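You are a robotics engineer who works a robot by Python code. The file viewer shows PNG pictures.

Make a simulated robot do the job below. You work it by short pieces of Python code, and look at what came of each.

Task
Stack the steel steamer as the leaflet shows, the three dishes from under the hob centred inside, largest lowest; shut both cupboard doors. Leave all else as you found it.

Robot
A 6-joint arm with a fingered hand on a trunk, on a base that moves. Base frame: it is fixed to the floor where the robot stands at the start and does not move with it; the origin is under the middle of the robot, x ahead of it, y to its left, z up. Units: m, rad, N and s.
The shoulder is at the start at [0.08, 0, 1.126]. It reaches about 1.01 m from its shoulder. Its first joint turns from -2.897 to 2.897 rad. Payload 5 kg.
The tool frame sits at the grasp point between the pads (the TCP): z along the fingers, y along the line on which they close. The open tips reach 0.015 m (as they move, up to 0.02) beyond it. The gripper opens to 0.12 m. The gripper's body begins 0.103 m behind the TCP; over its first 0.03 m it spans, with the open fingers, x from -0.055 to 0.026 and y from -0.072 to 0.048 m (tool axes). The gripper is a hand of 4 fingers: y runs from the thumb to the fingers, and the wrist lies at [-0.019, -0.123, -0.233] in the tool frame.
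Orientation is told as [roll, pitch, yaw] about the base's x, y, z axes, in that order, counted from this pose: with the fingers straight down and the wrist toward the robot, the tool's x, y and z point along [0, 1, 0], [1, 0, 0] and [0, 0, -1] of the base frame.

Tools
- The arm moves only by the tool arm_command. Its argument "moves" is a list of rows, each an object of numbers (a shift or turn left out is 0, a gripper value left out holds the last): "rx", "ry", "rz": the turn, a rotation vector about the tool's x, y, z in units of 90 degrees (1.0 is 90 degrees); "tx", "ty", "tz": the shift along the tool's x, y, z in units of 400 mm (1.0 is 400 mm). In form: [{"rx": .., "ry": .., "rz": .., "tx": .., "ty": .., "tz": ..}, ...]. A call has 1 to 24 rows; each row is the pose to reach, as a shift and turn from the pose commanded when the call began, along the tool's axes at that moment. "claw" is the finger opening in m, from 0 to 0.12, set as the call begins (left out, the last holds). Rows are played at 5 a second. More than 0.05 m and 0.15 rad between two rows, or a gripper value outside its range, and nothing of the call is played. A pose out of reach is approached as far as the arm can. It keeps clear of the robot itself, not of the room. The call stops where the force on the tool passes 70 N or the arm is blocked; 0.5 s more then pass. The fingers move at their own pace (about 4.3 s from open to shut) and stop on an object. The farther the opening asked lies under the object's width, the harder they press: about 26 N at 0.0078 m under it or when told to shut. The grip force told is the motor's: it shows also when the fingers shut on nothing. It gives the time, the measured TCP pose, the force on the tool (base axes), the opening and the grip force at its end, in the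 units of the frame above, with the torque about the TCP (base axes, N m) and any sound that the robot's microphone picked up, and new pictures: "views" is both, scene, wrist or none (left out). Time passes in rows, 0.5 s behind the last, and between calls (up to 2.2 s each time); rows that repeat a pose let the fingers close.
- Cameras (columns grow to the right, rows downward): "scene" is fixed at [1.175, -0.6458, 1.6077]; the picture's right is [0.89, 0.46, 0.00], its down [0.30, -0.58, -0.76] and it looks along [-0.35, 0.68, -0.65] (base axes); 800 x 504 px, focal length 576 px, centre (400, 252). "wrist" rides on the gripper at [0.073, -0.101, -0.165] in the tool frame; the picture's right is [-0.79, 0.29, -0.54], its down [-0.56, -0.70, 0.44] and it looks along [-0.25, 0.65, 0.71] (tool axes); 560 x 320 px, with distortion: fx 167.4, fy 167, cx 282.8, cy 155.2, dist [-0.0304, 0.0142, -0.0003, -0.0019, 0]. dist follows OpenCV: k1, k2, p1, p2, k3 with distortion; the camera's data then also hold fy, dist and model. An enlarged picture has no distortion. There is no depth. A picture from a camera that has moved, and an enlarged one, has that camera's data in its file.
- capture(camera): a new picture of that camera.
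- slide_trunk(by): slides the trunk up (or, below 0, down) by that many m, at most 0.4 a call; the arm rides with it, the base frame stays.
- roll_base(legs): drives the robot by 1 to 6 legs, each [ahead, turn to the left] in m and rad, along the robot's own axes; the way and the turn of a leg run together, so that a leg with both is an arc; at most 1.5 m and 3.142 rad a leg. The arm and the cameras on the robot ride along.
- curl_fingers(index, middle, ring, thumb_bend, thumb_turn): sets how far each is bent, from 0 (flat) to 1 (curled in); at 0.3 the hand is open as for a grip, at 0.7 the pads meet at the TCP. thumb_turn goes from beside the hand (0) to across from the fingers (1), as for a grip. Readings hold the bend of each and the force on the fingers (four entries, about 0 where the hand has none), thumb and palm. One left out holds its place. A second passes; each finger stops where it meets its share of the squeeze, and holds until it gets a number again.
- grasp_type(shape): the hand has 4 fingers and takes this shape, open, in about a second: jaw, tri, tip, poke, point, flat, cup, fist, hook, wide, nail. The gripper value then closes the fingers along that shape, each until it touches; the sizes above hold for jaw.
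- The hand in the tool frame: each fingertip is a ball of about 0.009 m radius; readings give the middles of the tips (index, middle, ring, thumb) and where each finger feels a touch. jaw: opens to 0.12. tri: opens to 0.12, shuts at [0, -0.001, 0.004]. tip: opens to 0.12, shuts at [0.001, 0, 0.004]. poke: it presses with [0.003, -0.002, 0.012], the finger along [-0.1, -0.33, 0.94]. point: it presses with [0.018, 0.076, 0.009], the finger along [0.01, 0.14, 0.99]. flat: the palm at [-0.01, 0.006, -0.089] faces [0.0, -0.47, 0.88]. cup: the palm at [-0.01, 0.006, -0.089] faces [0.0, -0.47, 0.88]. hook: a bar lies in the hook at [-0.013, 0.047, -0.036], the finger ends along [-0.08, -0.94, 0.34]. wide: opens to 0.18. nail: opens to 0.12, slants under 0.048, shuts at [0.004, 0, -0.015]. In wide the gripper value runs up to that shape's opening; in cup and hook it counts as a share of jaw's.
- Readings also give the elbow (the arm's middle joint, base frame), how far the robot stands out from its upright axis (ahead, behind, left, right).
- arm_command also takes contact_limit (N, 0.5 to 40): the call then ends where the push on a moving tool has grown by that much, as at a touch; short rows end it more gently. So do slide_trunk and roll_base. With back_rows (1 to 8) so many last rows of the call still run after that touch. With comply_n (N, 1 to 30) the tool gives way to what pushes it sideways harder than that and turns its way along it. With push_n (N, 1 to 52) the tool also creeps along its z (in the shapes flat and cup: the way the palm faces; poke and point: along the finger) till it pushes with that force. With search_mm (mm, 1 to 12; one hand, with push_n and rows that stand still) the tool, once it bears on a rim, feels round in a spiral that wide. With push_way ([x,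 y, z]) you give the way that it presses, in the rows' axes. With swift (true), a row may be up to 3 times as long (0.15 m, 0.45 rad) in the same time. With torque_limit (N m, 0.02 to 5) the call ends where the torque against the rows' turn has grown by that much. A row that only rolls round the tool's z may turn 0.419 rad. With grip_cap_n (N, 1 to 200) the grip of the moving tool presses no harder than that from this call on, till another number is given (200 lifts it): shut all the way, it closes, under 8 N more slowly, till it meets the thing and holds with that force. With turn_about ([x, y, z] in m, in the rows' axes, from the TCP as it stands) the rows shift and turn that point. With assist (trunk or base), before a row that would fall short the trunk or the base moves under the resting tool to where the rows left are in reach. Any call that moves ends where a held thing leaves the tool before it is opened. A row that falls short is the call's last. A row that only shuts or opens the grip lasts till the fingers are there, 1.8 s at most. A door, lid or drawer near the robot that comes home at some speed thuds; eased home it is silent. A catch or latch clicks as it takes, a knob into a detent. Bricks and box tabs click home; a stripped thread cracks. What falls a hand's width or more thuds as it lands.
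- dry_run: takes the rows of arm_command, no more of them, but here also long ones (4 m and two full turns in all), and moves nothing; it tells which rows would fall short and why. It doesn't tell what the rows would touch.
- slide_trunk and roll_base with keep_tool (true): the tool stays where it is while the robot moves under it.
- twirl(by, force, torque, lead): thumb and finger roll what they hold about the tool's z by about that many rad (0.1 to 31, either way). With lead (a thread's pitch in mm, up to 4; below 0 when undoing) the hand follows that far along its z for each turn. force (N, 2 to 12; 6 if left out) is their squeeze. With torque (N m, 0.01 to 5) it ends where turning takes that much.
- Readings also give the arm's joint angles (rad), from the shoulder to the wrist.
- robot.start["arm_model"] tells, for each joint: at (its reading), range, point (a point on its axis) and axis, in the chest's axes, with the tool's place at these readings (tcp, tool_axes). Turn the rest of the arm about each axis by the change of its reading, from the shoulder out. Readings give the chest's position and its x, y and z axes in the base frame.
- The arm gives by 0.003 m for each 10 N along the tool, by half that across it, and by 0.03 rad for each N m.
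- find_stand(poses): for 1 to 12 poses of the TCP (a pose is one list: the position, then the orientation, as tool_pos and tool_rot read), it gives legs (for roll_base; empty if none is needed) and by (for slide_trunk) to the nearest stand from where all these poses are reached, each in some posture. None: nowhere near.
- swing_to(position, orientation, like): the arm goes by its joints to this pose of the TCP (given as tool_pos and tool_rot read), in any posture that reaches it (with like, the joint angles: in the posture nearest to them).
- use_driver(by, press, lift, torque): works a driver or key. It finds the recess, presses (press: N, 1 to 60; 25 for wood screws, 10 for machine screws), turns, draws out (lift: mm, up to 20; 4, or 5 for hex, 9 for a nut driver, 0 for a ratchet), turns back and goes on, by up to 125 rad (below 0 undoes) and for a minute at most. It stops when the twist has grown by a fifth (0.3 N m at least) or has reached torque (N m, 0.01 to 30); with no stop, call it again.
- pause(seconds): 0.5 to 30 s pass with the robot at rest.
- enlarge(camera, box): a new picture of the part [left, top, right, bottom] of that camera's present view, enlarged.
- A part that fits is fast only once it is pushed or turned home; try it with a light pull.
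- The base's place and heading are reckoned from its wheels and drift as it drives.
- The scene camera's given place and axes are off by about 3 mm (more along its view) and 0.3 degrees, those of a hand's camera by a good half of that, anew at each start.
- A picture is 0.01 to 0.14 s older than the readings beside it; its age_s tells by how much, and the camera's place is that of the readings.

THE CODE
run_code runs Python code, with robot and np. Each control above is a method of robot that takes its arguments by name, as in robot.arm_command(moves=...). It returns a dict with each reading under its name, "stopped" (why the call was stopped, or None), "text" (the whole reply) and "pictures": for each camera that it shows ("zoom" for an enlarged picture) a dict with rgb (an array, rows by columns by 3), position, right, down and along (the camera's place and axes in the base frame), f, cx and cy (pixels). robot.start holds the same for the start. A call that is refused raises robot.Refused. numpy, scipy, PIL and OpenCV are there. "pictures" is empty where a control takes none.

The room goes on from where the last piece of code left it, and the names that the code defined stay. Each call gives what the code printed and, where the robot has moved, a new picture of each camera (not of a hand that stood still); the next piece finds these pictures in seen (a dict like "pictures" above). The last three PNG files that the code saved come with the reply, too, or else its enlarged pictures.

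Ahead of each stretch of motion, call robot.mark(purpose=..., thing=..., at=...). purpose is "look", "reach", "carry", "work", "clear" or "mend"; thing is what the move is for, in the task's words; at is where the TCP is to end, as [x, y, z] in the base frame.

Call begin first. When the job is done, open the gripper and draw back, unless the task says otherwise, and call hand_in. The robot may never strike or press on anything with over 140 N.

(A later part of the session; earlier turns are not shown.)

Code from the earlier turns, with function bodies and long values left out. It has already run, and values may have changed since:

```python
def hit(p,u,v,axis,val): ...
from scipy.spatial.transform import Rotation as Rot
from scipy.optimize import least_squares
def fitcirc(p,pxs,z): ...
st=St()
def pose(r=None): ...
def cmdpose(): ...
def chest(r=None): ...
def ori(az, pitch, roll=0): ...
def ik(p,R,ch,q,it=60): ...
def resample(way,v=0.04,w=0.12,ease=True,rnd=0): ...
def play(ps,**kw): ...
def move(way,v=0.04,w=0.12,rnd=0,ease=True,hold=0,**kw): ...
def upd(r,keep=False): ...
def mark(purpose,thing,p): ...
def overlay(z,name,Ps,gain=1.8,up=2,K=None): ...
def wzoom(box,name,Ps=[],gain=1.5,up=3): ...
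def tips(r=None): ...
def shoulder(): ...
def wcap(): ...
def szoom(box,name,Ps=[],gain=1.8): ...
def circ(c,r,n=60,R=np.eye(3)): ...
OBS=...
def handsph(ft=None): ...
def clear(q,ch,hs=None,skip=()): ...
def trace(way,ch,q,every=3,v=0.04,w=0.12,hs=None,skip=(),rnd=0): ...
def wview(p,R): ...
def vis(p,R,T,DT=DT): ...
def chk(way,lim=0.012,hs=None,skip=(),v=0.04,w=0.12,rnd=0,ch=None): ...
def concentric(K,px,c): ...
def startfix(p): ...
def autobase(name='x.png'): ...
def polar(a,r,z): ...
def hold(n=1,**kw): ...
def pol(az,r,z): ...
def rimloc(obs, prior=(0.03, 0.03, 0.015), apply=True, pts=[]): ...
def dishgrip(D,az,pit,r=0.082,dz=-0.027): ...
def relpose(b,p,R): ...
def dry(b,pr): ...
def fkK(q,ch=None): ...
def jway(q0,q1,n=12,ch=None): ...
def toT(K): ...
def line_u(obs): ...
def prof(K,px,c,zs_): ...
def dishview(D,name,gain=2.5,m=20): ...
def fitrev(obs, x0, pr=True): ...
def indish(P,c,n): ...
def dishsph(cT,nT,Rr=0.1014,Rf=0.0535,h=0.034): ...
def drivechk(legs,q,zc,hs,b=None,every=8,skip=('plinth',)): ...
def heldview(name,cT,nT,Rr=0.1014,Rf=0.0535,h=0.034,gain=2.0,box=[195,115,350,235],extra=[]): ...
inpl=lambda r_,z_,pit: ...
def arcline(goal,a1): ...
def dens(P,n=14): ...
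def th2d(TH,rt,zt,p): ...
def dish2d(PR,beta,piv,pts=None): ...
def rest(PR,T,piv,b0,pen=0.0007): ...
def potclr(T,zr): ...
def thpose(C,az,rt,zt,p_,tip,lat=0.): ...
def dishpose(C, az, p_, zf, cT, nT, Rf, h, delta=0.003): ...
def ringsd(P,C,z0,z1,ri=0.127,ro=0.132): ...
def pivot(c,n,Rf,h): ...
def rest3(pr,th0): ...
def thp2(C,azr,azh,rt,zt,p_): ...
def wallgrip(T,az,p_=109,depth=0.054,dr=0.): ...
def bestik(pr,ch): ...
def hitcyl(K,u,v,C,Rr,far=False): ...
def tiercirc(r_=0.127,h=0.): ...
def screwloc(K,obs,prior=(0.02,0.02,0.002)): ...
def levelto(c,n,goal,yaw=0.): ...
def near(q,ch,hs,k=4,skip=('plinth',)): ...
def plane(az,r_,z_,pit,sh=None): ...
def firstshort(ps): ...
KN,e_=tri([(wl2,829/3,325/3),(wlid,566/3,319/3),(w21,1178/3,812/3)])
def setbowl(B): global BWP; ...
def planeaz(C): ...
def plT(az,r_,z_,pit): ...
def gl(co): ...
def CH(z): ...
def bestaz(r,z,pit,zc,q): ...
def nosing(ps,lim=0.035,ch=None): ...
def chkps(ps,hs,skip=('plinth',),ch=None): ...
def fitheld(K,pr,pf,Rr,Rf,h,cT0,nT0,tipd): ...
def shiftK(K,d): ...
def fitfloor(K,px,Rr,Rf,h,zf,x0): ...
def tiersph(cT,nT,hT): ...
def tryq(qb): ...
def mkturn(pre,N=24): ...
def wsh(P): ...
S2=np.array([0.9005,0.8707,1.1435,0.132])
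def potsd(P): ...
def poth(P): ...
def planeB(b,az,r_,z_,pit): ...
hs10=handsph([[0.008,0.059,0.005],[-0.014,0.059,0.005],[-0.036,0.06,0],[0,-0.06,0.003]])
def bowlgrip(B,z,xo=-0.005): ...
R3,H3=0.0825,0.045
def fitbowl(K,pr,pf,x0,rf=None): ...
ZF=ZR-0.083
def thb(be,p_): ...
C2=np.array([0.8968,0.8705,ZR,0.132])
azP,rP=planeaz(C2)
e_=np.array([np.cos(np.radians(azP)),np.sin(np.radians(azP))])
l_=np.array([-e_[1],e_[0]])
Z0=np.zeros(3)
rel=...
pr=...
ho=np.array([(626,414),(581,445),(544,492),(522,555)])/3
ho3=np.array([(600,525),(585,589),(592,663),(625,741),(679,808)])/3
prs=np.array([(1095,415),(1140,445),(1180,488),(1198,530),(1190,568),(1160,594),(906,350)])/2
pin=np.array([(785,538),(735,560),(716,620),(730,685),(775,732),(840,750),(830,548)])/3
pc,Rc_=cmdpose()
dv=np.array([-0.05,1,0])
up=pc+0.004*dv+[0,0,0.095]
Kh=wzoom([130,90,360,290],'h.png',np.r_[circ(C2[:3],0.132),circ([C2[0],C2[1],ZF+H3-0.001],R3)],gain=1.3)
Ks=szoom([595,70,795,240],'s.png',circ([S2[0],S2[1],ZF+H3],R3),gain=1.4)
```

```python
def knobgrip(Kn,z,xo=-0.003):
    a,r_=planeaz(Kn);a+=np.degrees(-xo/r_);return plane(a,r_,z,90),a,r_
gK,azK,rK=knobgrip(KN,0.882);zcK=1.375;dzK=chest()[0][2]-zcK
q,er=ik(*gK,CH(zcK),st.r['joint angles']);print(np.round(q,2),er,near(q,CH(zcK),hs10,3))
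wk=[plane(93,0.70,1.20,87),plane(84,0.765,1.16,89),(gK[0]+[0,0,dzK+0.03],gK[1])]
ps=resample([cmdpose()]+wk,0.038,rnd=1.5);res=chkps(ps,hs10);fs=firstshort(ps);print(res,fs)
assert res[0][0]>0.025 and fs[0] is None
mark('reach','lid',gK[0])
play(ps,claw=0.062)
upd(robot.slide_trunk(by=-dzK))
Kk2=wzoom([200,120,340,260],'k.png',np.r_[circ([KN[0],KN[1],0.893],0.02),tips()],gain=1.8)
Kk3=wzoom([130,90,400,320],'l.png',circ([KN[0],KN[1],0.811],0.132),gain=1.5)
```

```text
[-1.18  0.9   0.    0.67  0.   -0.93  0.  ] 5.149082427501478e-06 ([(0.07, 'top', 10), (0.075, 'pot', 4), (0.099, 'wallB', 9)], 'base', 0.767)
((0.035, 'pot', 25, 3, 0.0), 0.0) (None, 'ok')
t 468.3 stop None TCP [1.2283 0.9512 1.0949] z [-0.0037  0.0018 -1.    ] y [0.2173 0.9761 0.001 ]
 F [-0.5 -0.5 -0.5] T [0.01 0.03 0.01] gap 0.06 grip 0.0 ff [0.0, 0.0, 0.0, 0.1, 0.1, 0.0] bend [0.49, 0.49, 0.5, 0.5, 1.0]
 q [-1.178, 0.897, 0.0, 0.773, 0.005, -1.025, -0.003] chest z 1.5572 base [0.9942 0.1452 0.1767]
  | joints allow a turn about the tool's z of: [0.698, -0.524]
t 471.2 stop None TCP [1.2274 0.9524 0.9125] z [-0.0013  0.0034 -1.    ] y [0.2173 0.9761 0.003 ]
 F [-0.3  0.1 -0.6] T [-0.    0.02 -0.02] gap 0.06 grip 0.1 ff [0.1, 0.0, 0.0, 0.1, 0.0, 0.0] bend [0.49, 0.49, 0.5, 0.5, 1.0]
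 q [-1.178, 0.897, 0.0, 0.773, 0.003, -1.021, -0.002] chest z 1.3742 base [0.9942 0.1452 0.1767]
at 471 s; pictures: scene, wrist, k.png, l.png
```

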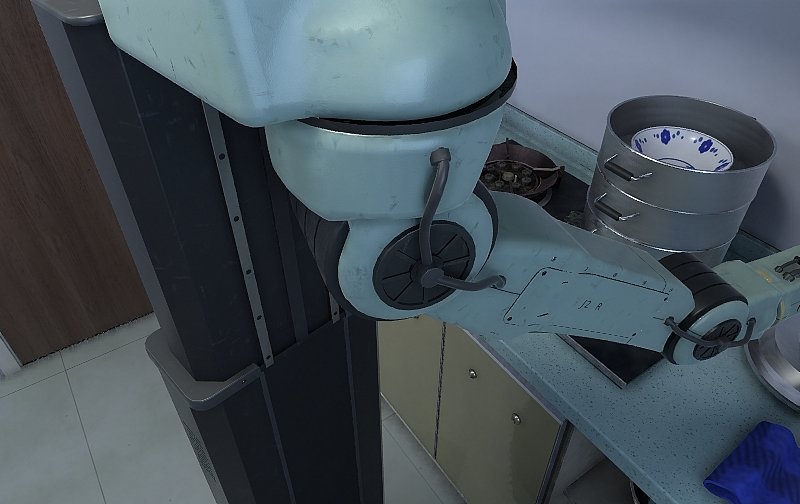

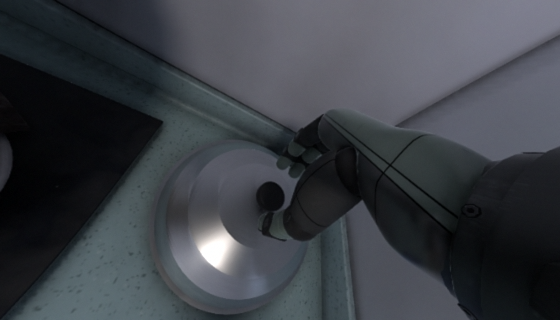

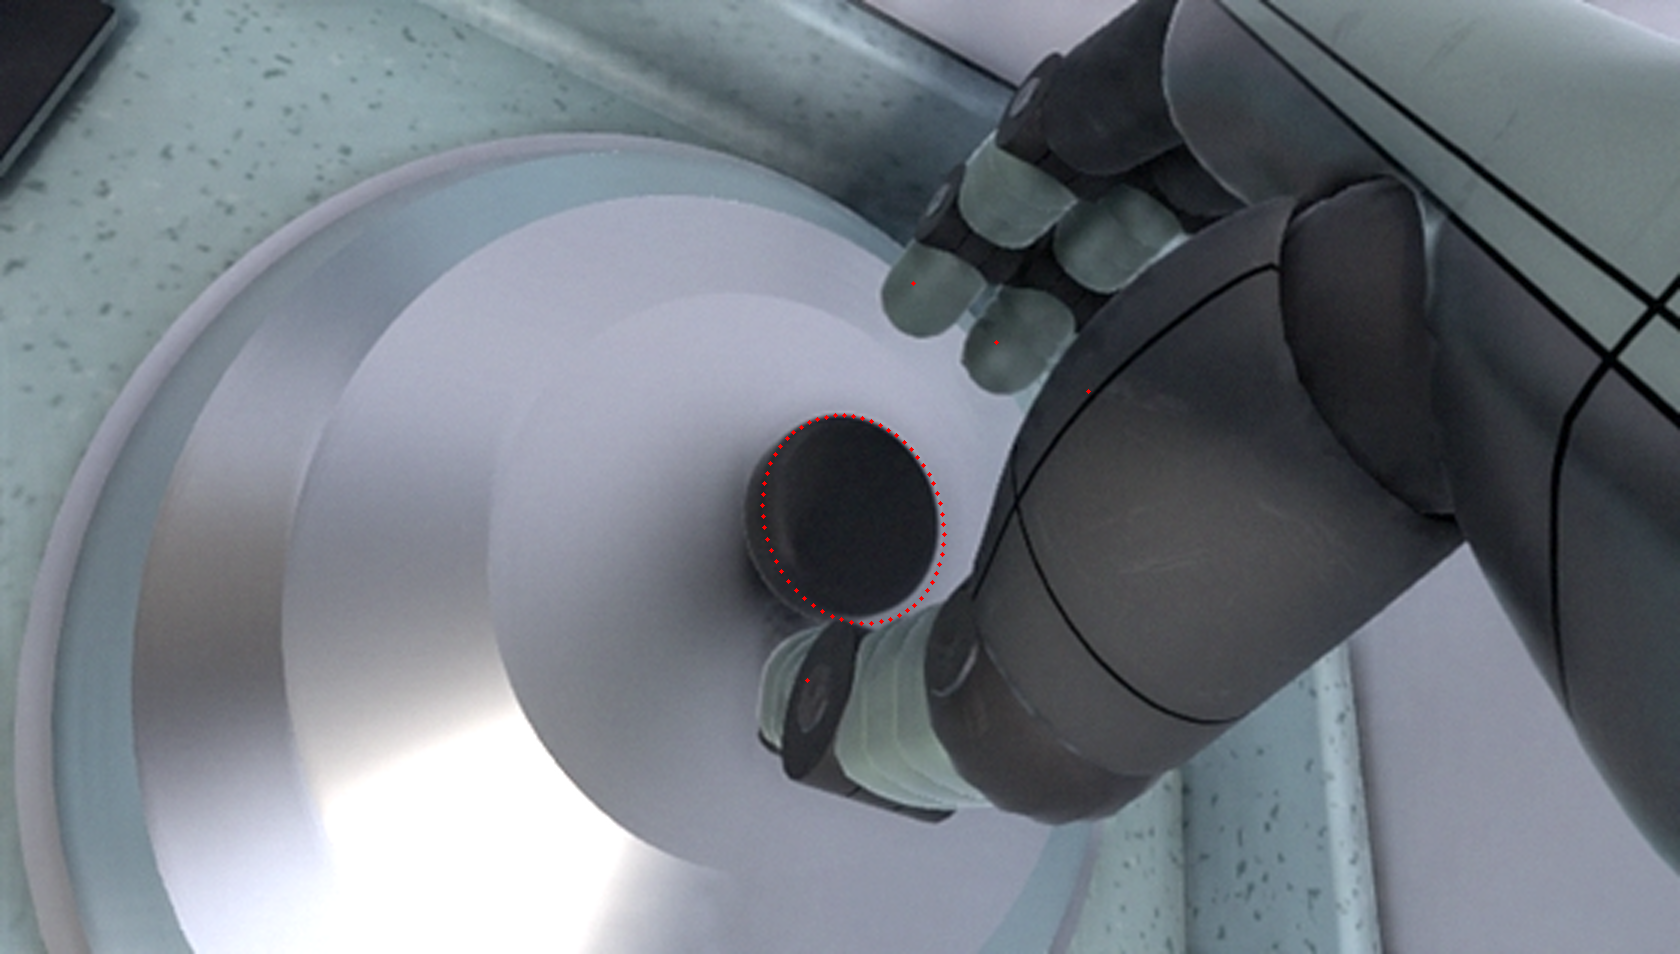

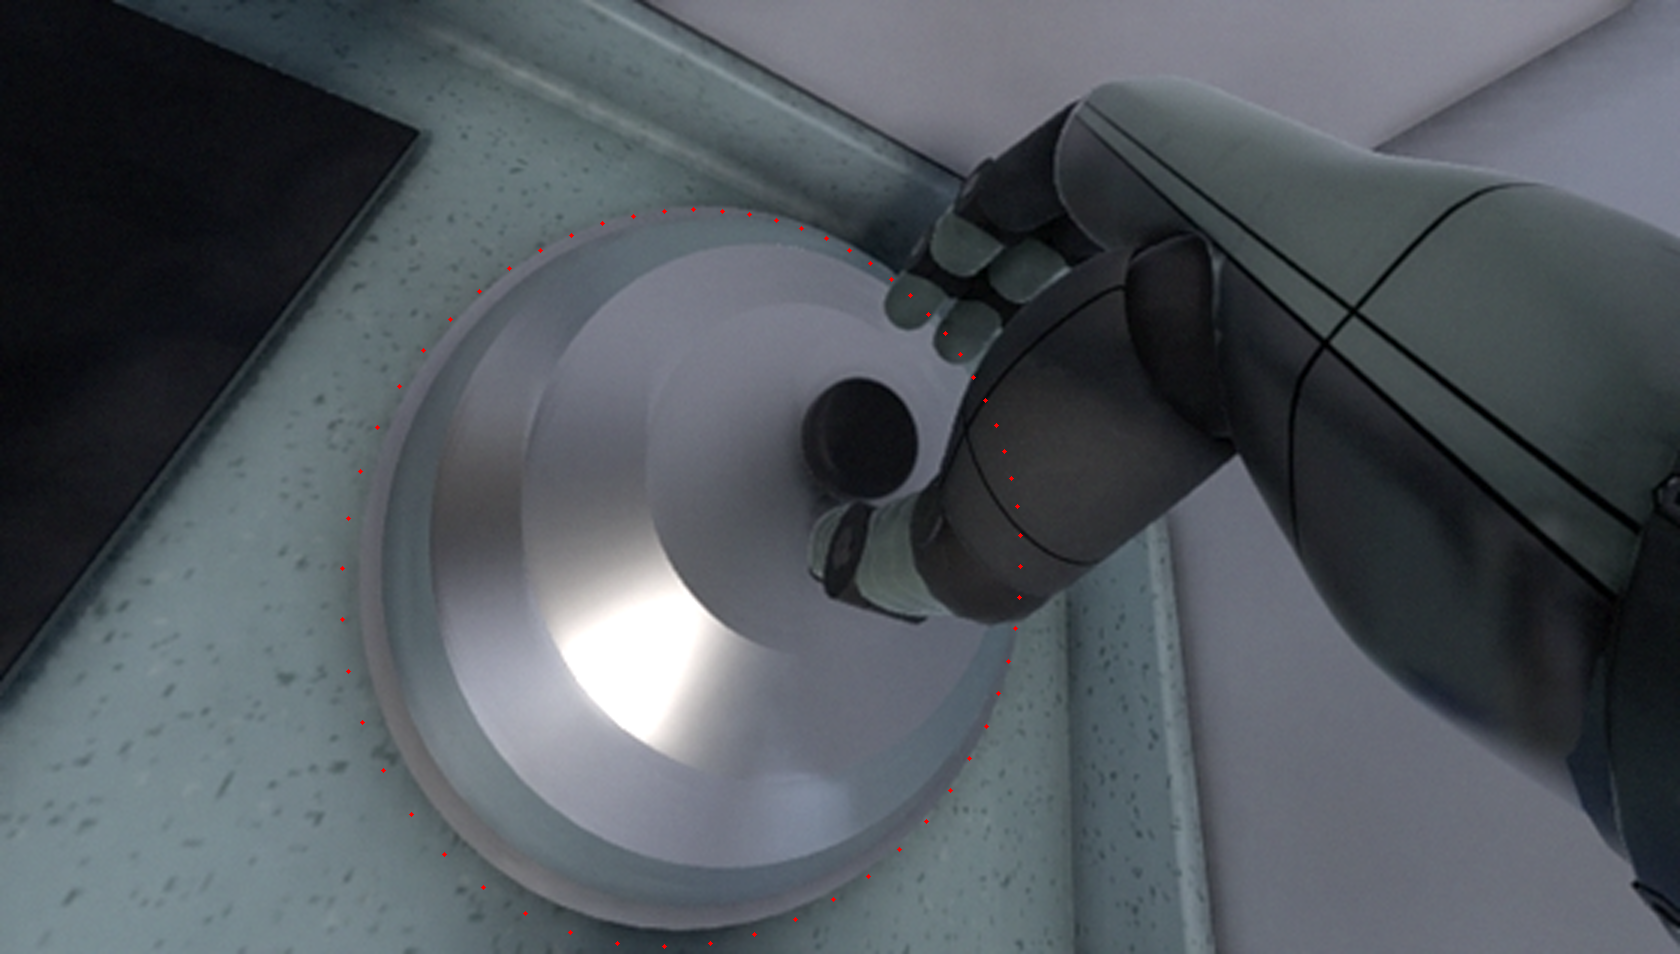

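```python
print(pose(), cmdpose())
print(gK)
print(OBS.keys() if hasattr(OBS,'keys') else [o[0] for o in OBS])
```

```text
(array([1.2274, 0.9524, 0.9125]), array([[-0.9761,  0.2173, -0.0013],
       [ 0.2173,  0.9761,  0.0034],
       [ 0.002 ,  0.003 , -1.    ]])) (array([1.2274, 0.9524, 0.9125]), array([[-0.9761,  0.2173, -0.0013],
       [ 0.2173,  0.9761,  0.0034],
       [ 0.002 ,  0.003 , -1.    ]]))
(array([1.228 , 0.9493, 0.882 ]), array([[-0.976 ,  0.2178,  0.    ],
       [ 0.2178,  0.976 ,  0.    ],
       [ 0.    ,  0.    , -1.    ]]))
dict_keys(['top', 'fascia', 'wallL', 'wallB', 'handle', 'far', 'hood', 'wshelf', 'hob', 'knobs', 'plinth', 'sideL', 'mid', 'right', 'shelf', 'pan', 'pan2', 'doorD', 'doorC', 'doorE', 'leaflet', 'bottles', 'column', 'can', 'kettle', 'pot', 'poth', 'shelfC', 'sbowl', 'hingeC'])
at 471 s; pictures: none, as the robot has not moved
```

```python
mark('reach','steamer lid',gK[0])
r=move([gK],v=0.008)
if not r['stopped']:
    r=hold(1,claw=0)
print(r['text'])
print(tips())
```

```text
t 472.7 stop None TCP [1.2285 0.9473 0.882 ] z [ 0.0009 -0.0053 -1.    ] y [ 0.2154  0.9765 -0.005 ]
 F [0.3 0.7 0.5] T [-0.01 -0.01  0.03] gap 0.06 grip 0.0 ff [0.0, 0.0, 0.0, 0.0, 0.0, 0.0] bend [0.49, 0.49, 0.5, 0.5, 1.0]
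 q [-1.178, 0.892, 0.0, 0.695, -0.002, -0.944, -0.003] chest z 1.3742 base [0.9942 0.1452 0.1767]
  | joints allow a turn about the tool's z of: [0.698, -0.349]
t 475.6 stop None TCP [1.2284 0.947  0.8823] z [ 0.0004 -0.0073 -1.    ] y [ 0.2154  0.9765 -0.007 ]
 F [ 0.6  0.2 -0.5] T [-0.    0.04  0.  ] gap 0.0256 grip 23.8 ff [15.7, 6.6, 0.0, 0.1, 16.4, 0.0] bend [0.6, 0.64, 0.65, 0.62, 1.0]
 q [-1.18, 0.888, 0.0, 0.703, -0.002, -0.949, -0.002] chest z 1.3747 base [0.9942 0.1452 0.1767]
  | mean force: [0.14, -0.11, -0.22]
  | touch: [[0.0059, 0.0233, -0.0005], [-0.0114, 0.02, -0.0032], -, [0.0018, -0.014, -0.0038]]
  | joints allow a turn about the tool's z of: [0.698, -0.349]
clock: 475.6
tool_pos: [1.5901, 0.1594, 0.8823]
tool_rot: [-0.002, 0.007, 0.79]
contact_force: [0.6, -0.2, -0.5]
mean force: [0.14, -0.11, -0.22]
torque: [0.02, 0.04, 0.0]
finger_gap: 0.0256
gripper_force: 23.8
shape: wide
bend: [0.6, 0.64, 0.65, 0.62, 1.0]
finger forces: [15.7, 6.6, 0.0, 0.1, 16.4, 0.0]
fingertips: [[0.0077, 0.0234, 0.0032], [-0.0132, 0.0195, 0.0039], [-0.0358, 0.0174, 0.0002], [0.0004, -0.0186, 0.0012]]
touch: [[0.0059, 0.0233, -0.0005], [-0.0114, 0.02, -0.0032], -, [0.0018, -0.014, -0.0038]]
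joint angles: [-1.18, 0.888, 0.0, 0.703, -0.002, -0.949, -0.002]
elbow: [1.2754, -0.1842, 1.1479]
joints allow a turn about the tool's z of: [0.698, -0.349]
trunk travel left (down, up): [-0.654, 0.186]
robot x, y, heading: [0.9637, -0.3932, -0.387]
stands out: [0.439, 0.296, 0.811, 0.338]
chest position: [0.9633, -0.3924, 1.3747]
chest axes: [[0.9244, -0.3815, -0.0002], [0.3815, 0.9244, -0.0006], [0.0004, 0.0005, 1.0]]
[[1.2259 0.9715 0.8789]
 [1.2455 0.9632 0.8783]
 [1.2671 0.9563 0.882 ]
 [1.224  0.9289 0.8812]]
at 476 s; pictures: scene, wrist
```

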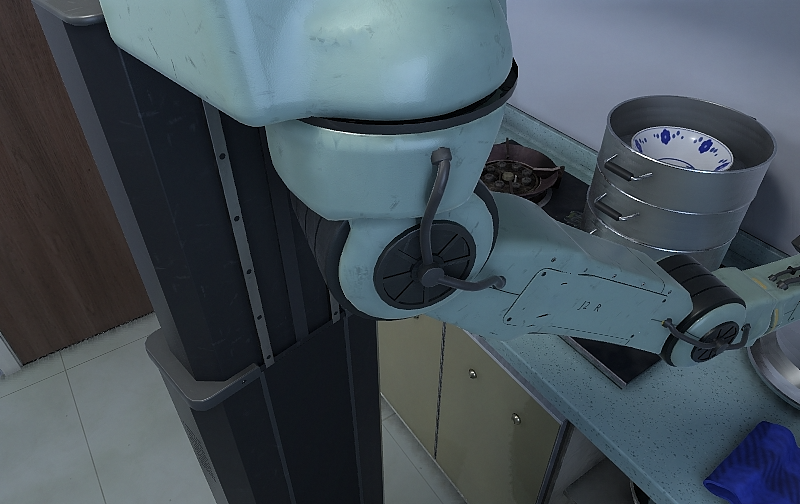

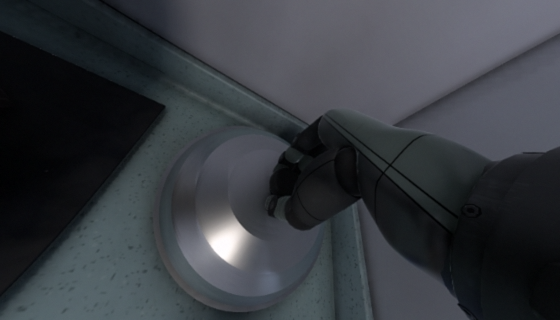

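```python
Kg=wzoom([230,130,350,250],'g.png',[np.r_[KN[:2],0.882],np.r_[KN[:2],0.894],np.r_[KN[:2],0.866]],2.5)
```

```text
at 476 s; pictures: g.png
```

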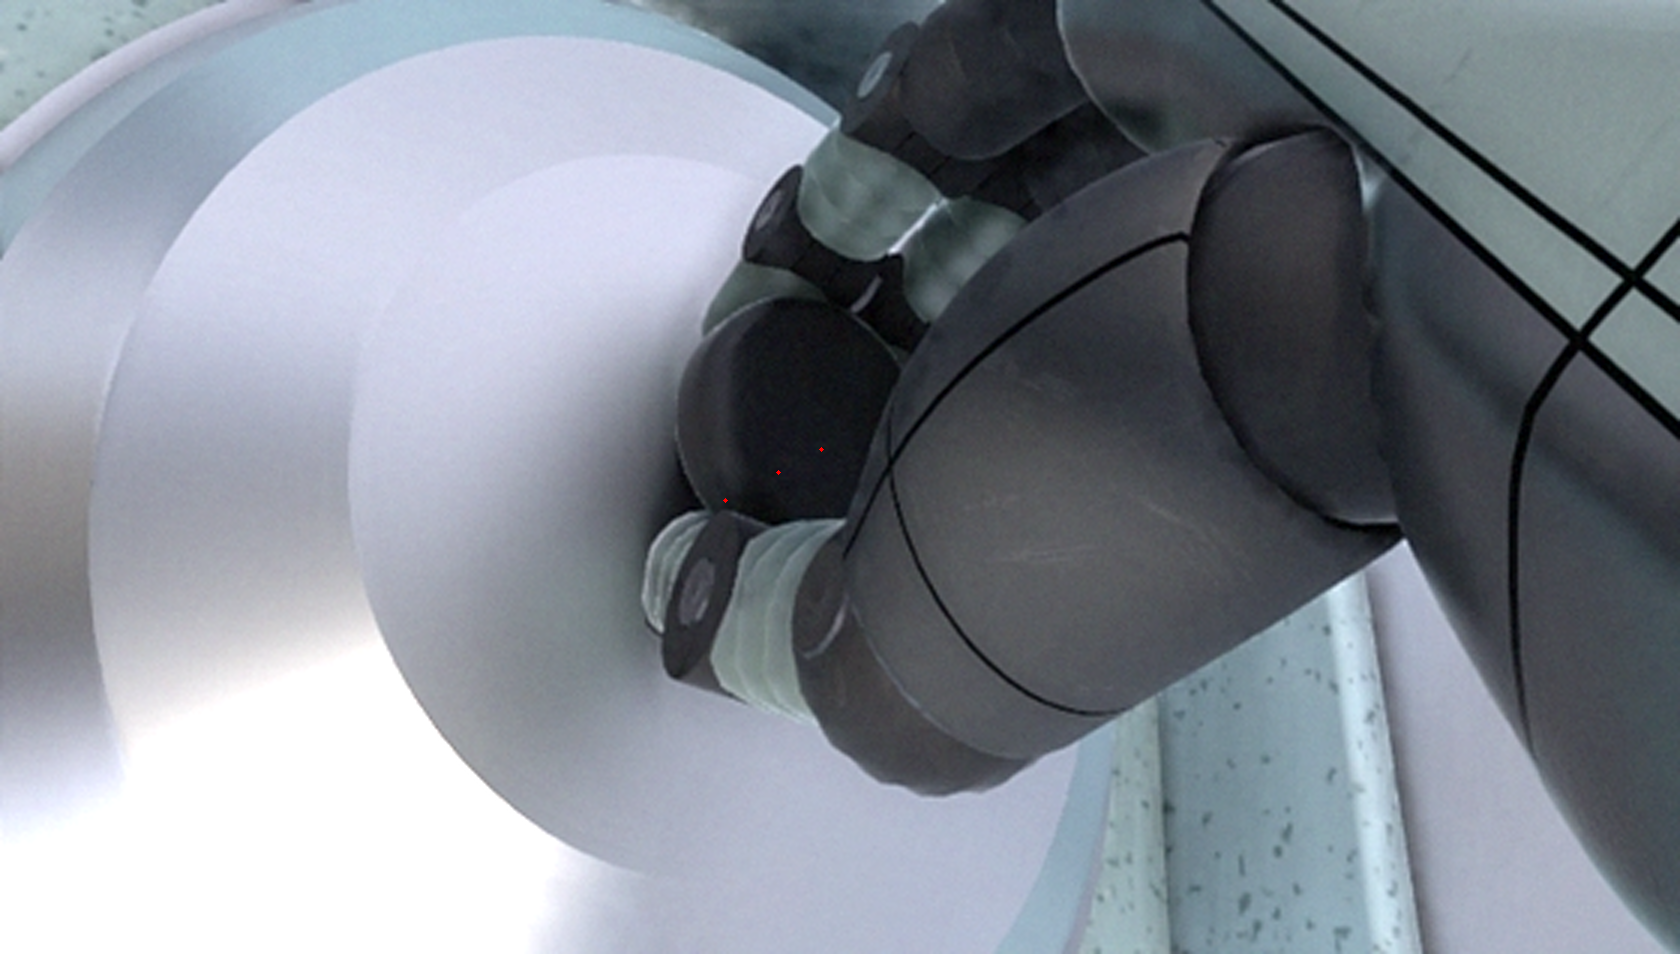

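```python
aS,rS=planeaz(C2)
mark('carry','steamer lid',plane(aS,rS,1.214,90)[0])
r=upd(robot.slide_trunk(by=0.04))
print(r['text'])
```

```text
t 476.6 stop None TCP [1.2278 0.9479 0.9211] z [ 0.0004 -0.0073 -1.    ] y [ 0.2154  0.9765 -0.007 ]
 F [-0.6  0.1 -2.7] T [0.03 0.02 0.03] gap 0.0237 grip 25.8 ff [20.7, 8.5, 0.1, 0.0, 20.6, 0.1] bend [0.6, 0.64, 0.65, 0.63, 1.0]
 q [-1.18, 0.892, 0.0, 0.696, -0.002, -0.946, -0.002] chest z 1.4148 base [0.9942 0.1452 0.1767]
  | touch: [[0.0072, 0.0243, -0.0012], [-0.012, 0.0189, -0.0012], -, [0.0, -0.0131, -0.0038]]
clock: 476.6
tool_pos: [1.5901, 0.1605, 0.9211]
tool_rot: [-0.002, 0.007, 0.79]
contact_force: [-0.4, 0.4, -2.7]
torque: [0.03, 0.0, 0.03]
finger_gap: 0.0237
gripper_force: 25.8
shape: wide
bend: [0.6, 0.64, 0.65, 0.63, 1.0]
finger forces: [20.7, 8.5, 0.1, 0.0, 20.6, 0.1]
fingertips: [[0.0077, 0.0234, 0.0032], [-0.0148, 0.0172, 0.0041], [-0.0358, 0.0174, 0.0002], [-0.0001, -0.0171, 0.0024]]
touch: [[0.0072, 0.0243, -0.0012], [-0.012, 0.0189, -0.0012], -, [0.0, -0.0131, -0.0038]]
joint angles: [-1.18, 0.892, 0.0, 0.696, -0.002, -0.946, -0.002]
elbow: [1.2764, -0.1809, 1.1872]
trunk travel left (down, up): [-0.694, 0.146]
robot x, y, heading: [0.9637, -0.3932, -0.387]
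stands out: [0.439, 0.296, 0.811, 0.338]
chest position: [0.964, -0.3913, 1.4148]
chest axes: [[0.9244, -0.3815, -0.0004], [0.3815, 0.9244, -0.001], [0.0007, 0.0007, 1.0]]
at 477 s; pictures: scene, wrist
```

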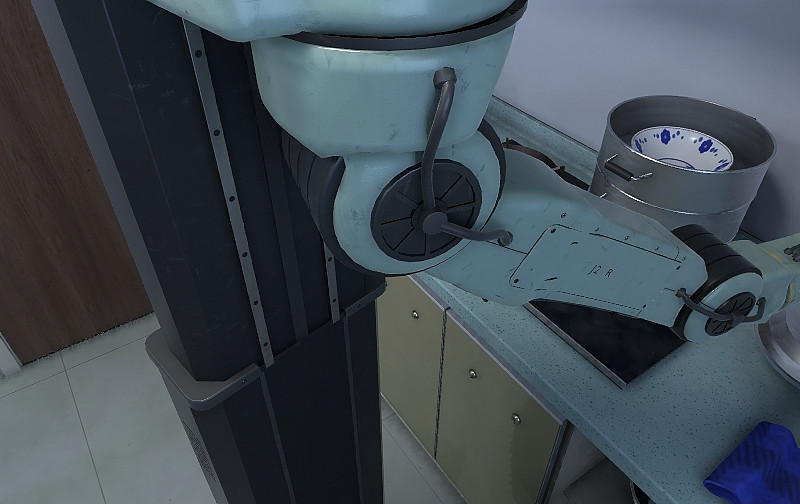

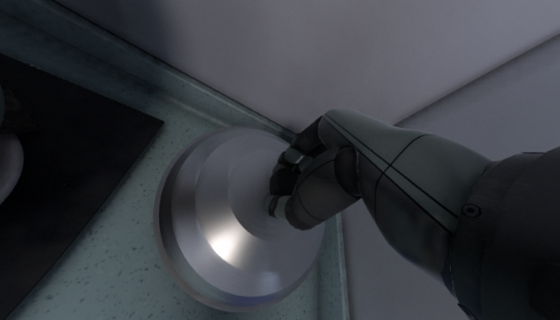

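```python
p_,R_=pose()
Kl=wzoom([140,115,340,320],'l.png',list(circ(np.r_[KN[:2],0.85],0.129)) if False else [],2.2)
print(OBS)
```

```text
{'top': <function <lambda>.<locals>.<lambda> at 0x7f18f95d1620>, 'fascia': <function <lambda>.<locals>.<lambda> at 0x7f18f95d16c0>, 'wallL': <function <lambda>.<locals>.<lambda> at 0x7f18f95d1760>, 'wallB': <function <lambda>.<locals>.<lambda> at 0x7f18f95d1800>, 'handle': <function <lambda>.<locals>.<lambda> at 0x7f18f95d18a0>, 'far': <function <lambda>.<locals>.<lambda> at 0x7f18f95d1940>, 'hood': <function <lambda>.<locals>.<lambda> at 0x7f18f95d19e0>, 'wshelf': <function wsh at 0x7f18f95d0720>, 'hob': <function <lambda>.<locals>.<lambda> at 0x7f18f95d1b20>, 'knobs': <function <lambda>.<locals>.<lambda> at 0x7f18f95d1bc0>, 'plinth': <function <lambda>.<locals>.<lambda> at 0x7f18f95d1c60>, 'sideL': <function <lambda>.<locals>.<lambda> at 0x7f18f95d1d00>, 'mid': <function <lambda>.<locals>.<lambda> at 0x7f18f95d1da0>, 'right': <function <lambda>.<locals>.<lambda> at 0x7f18f95d1e40>, 'shelf': <function <lambda>.<locals>.<lambda> at 0x7f18f95d1ee0>, 'pan': <function <lambda> at 0x7f18f95d1f80>, 'pan2': <function <lambda> at 0x7f18f95d2020>, 'doorD': <function <lambda>.<locals>.<lambda> at 0x7f18f95d20c0>, 'doorC': <function <lambda> at 0x7f18f95d0400>, 'doorE': <function <lambda> at 0x7f18f95d2200>, 'leaflet': <function <lambda> at 0x7f18f95d22a0>, 'bottles': <function <lambda>.<locals>.<lambda> at 0x7f18f95d2340>, 'column': <function <lambda>.<locals>.<lambda> at 0x7f18f95b4a40>, 'can': <function <lambda> at 0x7f18f95b5bc0>, 'kettle': <function <lambda>.<locals>.<lambda> at 0x7f18f95b4ae0>, 'pot': <function potsd at 0x7f18f9496ca0>, 'poth': <function poth at 0x7f18f9496d40>, 'shelfC': <function <lambda>.<locals>.<lambda> at 0x7f18f95d3880>,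 'sbowl': <function <lambda>.<locals>.<lambda> at 0x7f18f962ec00>, 'hingeC': <function <lambda>.<locals>.<lambda> at 0x7f18f9661580>}
at 477 s; pictures: l.png
```

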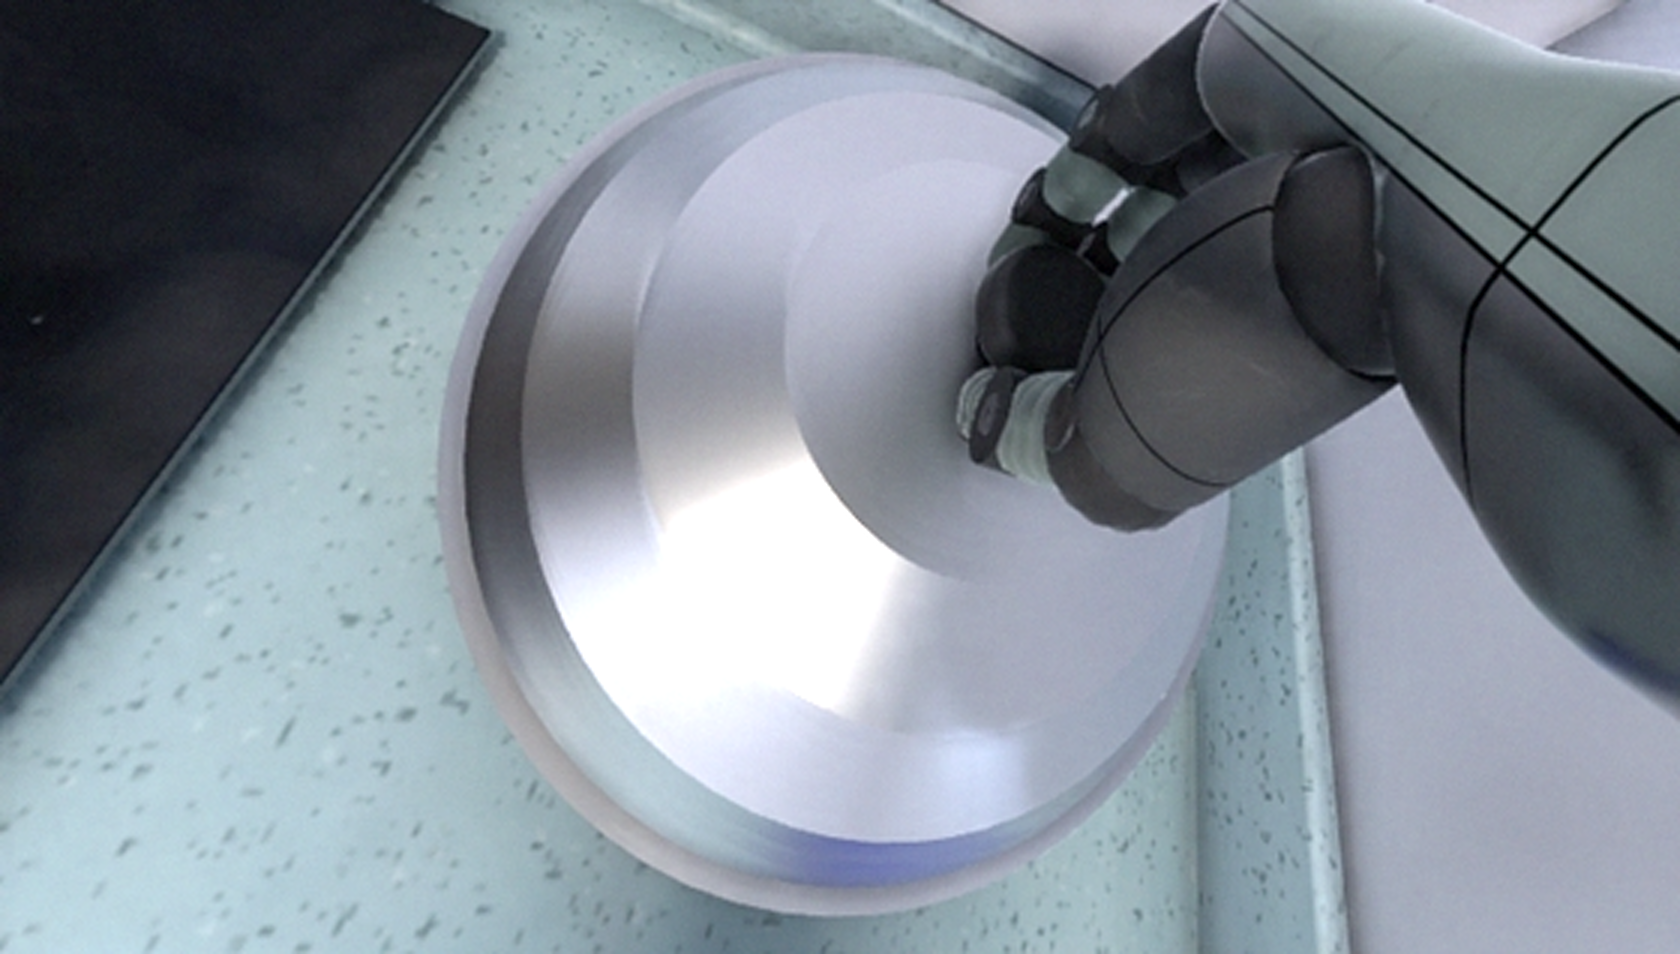

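```python
pxL=np.array([(840,52),(760,60),(680,88),(600,138),(520,222),(465,322),(439,450),(446,560),(483,675),(548,778),(640,859),(740,903),(840,916),(940,902),(1040,857),(1130,775),(1195,668),(1227,550)])/3
cl,nl=fitrev([(Kl,pxL,0.129,0)],[1.231,0.949,0.85,0,0])
cl,nl=fitrev([(Kl,pxL,0.131,0)],[1.231,0.949,0.85,0,0])
print(pose()[0])
z=robot.enlarge(camera='wrist',box=[140,115,340,320])['pictures']['zoom']
overlay(z,'l.png',circ(cl,0.131,60,Rot.align_vectors([nl],[[0,0,1]])[0].as_matrix())+circ(cl+0.075*nl,0.02,20),2.2,3,Kl)
```

```text
centre [1.2319 0.9546 0.8596] tilt 2.3 toward -141 rms mm 0.35 sd [0.0002 0.0002 0.0003 0.0055 0.0076]
centre [1.2334 0.956  0.856 ] tilt 2.3 toward -141 rms mm 0.36 sd [0.0002 0.0002 0.0003 0.0054 0.0074]
[1.2278 0.9479 0.9211]
at 477 s; pictures: l.png
```

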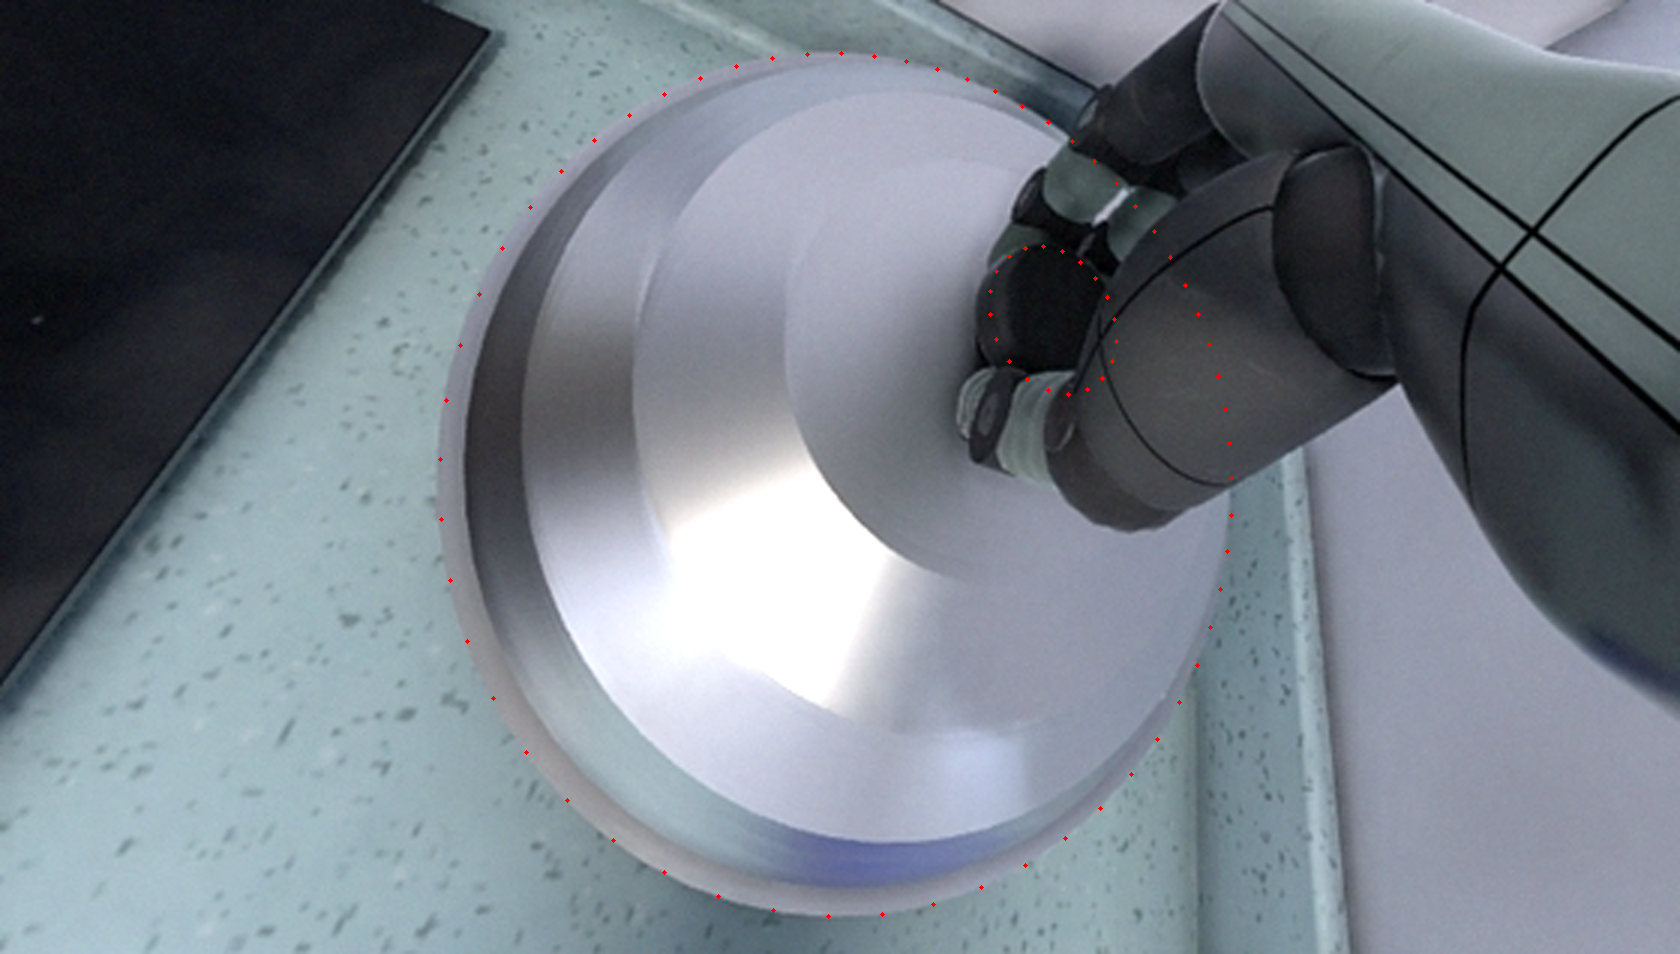

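```python
cl,nl=fitrev([(Kl,pxL,0.132,0)],[1.231,0.949,0.85,0,0])
p_,R_=pose();clT=R_.T@(cl-p_);nlT=R_.T@nl;print(clT,nlT)
hsL=np.r_[handsph(),dishsph(clT,nlT,0.132,0.126,0.014)]
r=upd(robot.slide_trunk(by=0.141))
p0,Rr0=cmdpose();a0=np.degrees(np.arctan2(Rr0[1,1],Rr0[0,1]))
def lidgoal(C,zc):
    def res(x):
        p,R=plane(x[0],x[1],x[2],x[3]);n=R@nlT;e=np.array([np.cos(np.radians(x[0])),np.sin(np.radians(x[0])),0])
        return np.r_[p+R@clT-np.r_[C[:2],zc],0.1*n@e]
    s=least_squares(res,[102,0.73,1.25,90]);return s.x
xg=lidgoal(C2,1.1435+0.036);print(xg,a0,np.linalg.norm(p0[:2]-shoulder()[:2]))
gL=plane(*xg);print(gL[1]@nlT)
r0_=np.linalg.norm(p0[:2]-shoulder()[:2])
way=[plane(a0+1,r0_-0.005,1.17,90),plane(a0+3.5,r0_-0.015,xg[2]+0.008,90),plane(a0+13,(r0_+xg[1])/2-0.005,xg[2]+0.008,(90+xg[3])/2),gL]
q_=trace([(p0,Rr0)]+way,chest(),np.array(st.r['joint angles']),2,v=0.025,w=0.08,hs=hsL,skip=('plinth',),rnd=0.03)
```

```text
centre [1.2342 0.9567 0.8543] tilt 2.3 toward -141 rms mm 0.36 sd [0.0002 0.0002 0.0003 0.0054 0.0074]
[-0.0042  0.0103  0.0667] [ 0.0227 -0.0384 -0.999 ]
t 478.9 stop None TCP [1.2271 0.9469 1.0628] z [ 0.0004 -0.0073 -1.    ] y [ 0.2154  0.9765 -0.007 ]
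 F [-0.2  0.5 -3. ] T [-0.01 -0.01  0.02] gap 0.0241 grip 26.2 ff [20.3, 8.8, 0.1, 0.0, 21.1, 0.0] bend [0.61, 0.65, 0.65, 0.63, 1.0]
 q [-1.178, 0.89, 0.0, 0.7, -0.002, -0.949, -0.002] chest z 1.5543 base [0.9942 0.1452 0.1767]
  | touch: [[0.0069, 0.0238, -0.0004], [-0.0122, 0.0186, -0.0015], -, [0.0009, -0.0138, -0.0038]]
[102.6264   0.725    1.2466  92.2028] 77.5627549877591 0.8032645152775015
[-0.0222 -0.005   0.9997]
0 [1.227 0.947 1.063] q [-1.18  0.89  0.7  -0.   -0.95 -0.  ] e 0.0 wr [1.22 0.82 1.3 ] (0.036, 'wallB', 39)
2 [1.221 0.946 1.101] q [-1.19  0.88  0.84 -0.   -1.07 -0.  ] e 0.0 wr [1.21 0.82 1.33] (0.036, 'wallB', 39)
4 [1.214 0.945 1.148] q [-1.19  0.88  0.96 -0.   -1.2  -0.  ] e 0.0 wr [1.21 0.82 1.38] (0.037, 'wallB', 39)
6 [1.201 0.944 1.193] q [-1.21  0.9   1.06  0.   -1.32 -0.  ] e 0.0 wr [1.2  0.82 1.43] (0.038, 'wallB', 39)
8 [1.183 0.941 1.237] q [-1.23  0.93  1.13  0.   -1.42 -0.  ] e 0.0 wr [1.18 0.82 1.47] (0.04, 'pot', 46)
10 [1.147 0.936 1.255] q [-1.28  0.93  1.2   0.   -1.49 -0.  ] e 0.0 wr [1.15 0.81 1.49] (0.025, 'pot', 60)
12 [1.1   0.927 1.255] q [-1.34  0.91  1.25  0.   -1.52 -0.  ] e 0.0 wr [1.11 0.81 1.49] (0.025, 'pot', 61)
14 [1.053 0.919 1.255] q [-1.4   0.89  1.29  0.   -1.55 -0.  ] e 0.0 wr [1.07 0.8  1.49] (0.027, 'pot', 58)
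16 [1.008 0.904 1.253] q [-1.46  0.86  1.35  0.   -1.58 -0.  ] e 0.0 wr [1.03 0.79 1.49] (0.025, 'poth', 57)
18 [0.964 0.888 1.25 ] q [-1.52  0.84  1.39  0.   -1.61 -0.  ] e 0.0 wr [1.   0.77 1.49] (0.022, 'poth', 57)
20 [0.919 0.871 1.248] q [-1.58  0.82  1.42  0.   -1.63 -0.  ] e 0.0 wr [0.96 0.76 1.49] (0.02, 'poth', 56)
22 [0.894 0.862 1.247] q [-1.62  0.81  1.44 -0.   -1.64 -0.  ] e 0.0 wr [0.94 0.76 1.48] (0.017, 'pot', 59)
  min clearance (0.017, 'pot', 59, 22)
at 479 s; pictures: scene, wrist
```

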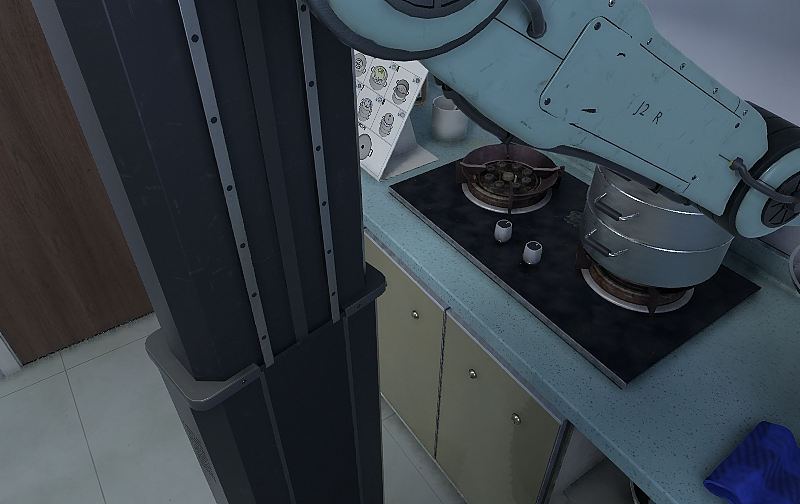

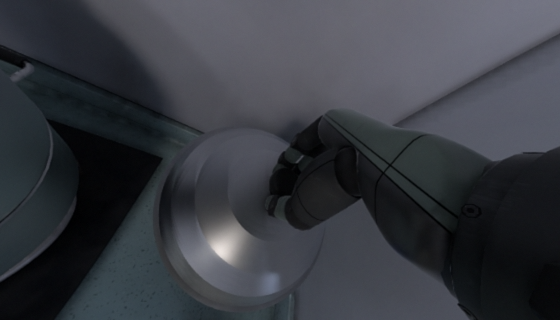

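```python
ps=resample([cmdpose()]+way,0.025,0.08,rnd=0.03)
print(len(ps),firstshort(ps));print(near(q_,chest(),hsL,4,('plinth',)))
if firstshort(ps) is None:
    r=play(ps)
    Kl2=wzoom([130,110,350,320],'l.png',circ(np.r_[C2[:2],1.1435],0.132),2.2)
    Ks2=szoom([570,20,790,230],'s.png',[],1.5)
```

```text
22 (None, 'ok')
([(0.017, 'pot', 59), (0.019, 'poth', 61), (0.049, 'hood', 'a12'), (0.121, 'wallB', 37)], 'base', 0.951)
at 479 s; pictures: scene, wrist
```

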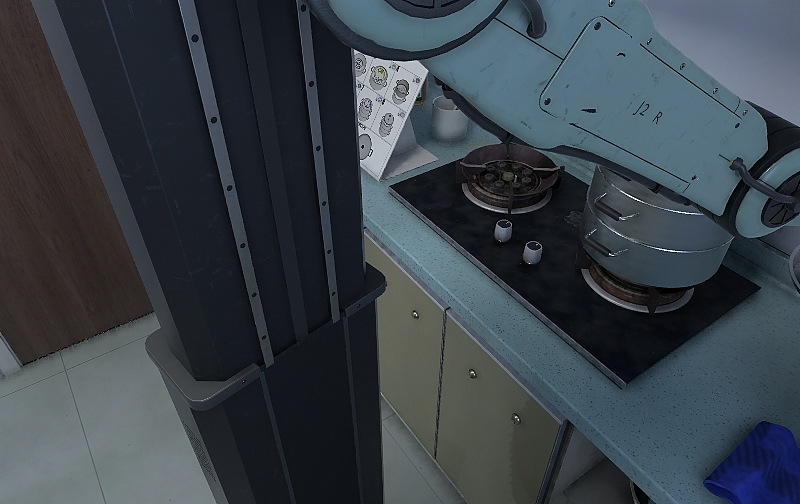

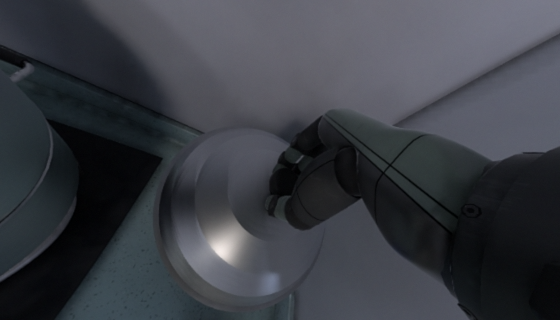

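```python
r=play(ps)
Kl2=wzoom([130,110,350,320],'l.png',circ(np.r_[C2[:2],1.1435],0.132),2.2)
Ks2=szoom([570,20,790,230],'s.png',[],1.5)
```

```text
t 484.4 stop None TCP [0.8941 0.8618 1.2455] z [ 0.0082 -0.0412 -0.9991] y [-0.2189  0.9748 -0.042 ]
 F [-0.1  0.  -3.4] T [-0.04  0.01 -0.01] gap 0.0242 grip 25.8 ff [20.2, 8.9, 0.1, 0.0, 21.3, 0.1] bend [0.61, 0.65, 0.65, 0.63, 1.0]
 q [-1.62, 0.808, 0.0, 1.438, 0.0, -1.641, 0.0] chest z 1.5543 base [0.9942 0.1452 0.1767]
  | touch: [[0.0072, 0.0238, 0.0001], [-0.0118, 0.019, -0.0016], -, [0.0014, -0.0136, -0.0037]]
  | joints allow a turn about the tool's z of: [1.571, -1.396]
at 484 s; pictures: scene, wrist, l.png, s.png
```

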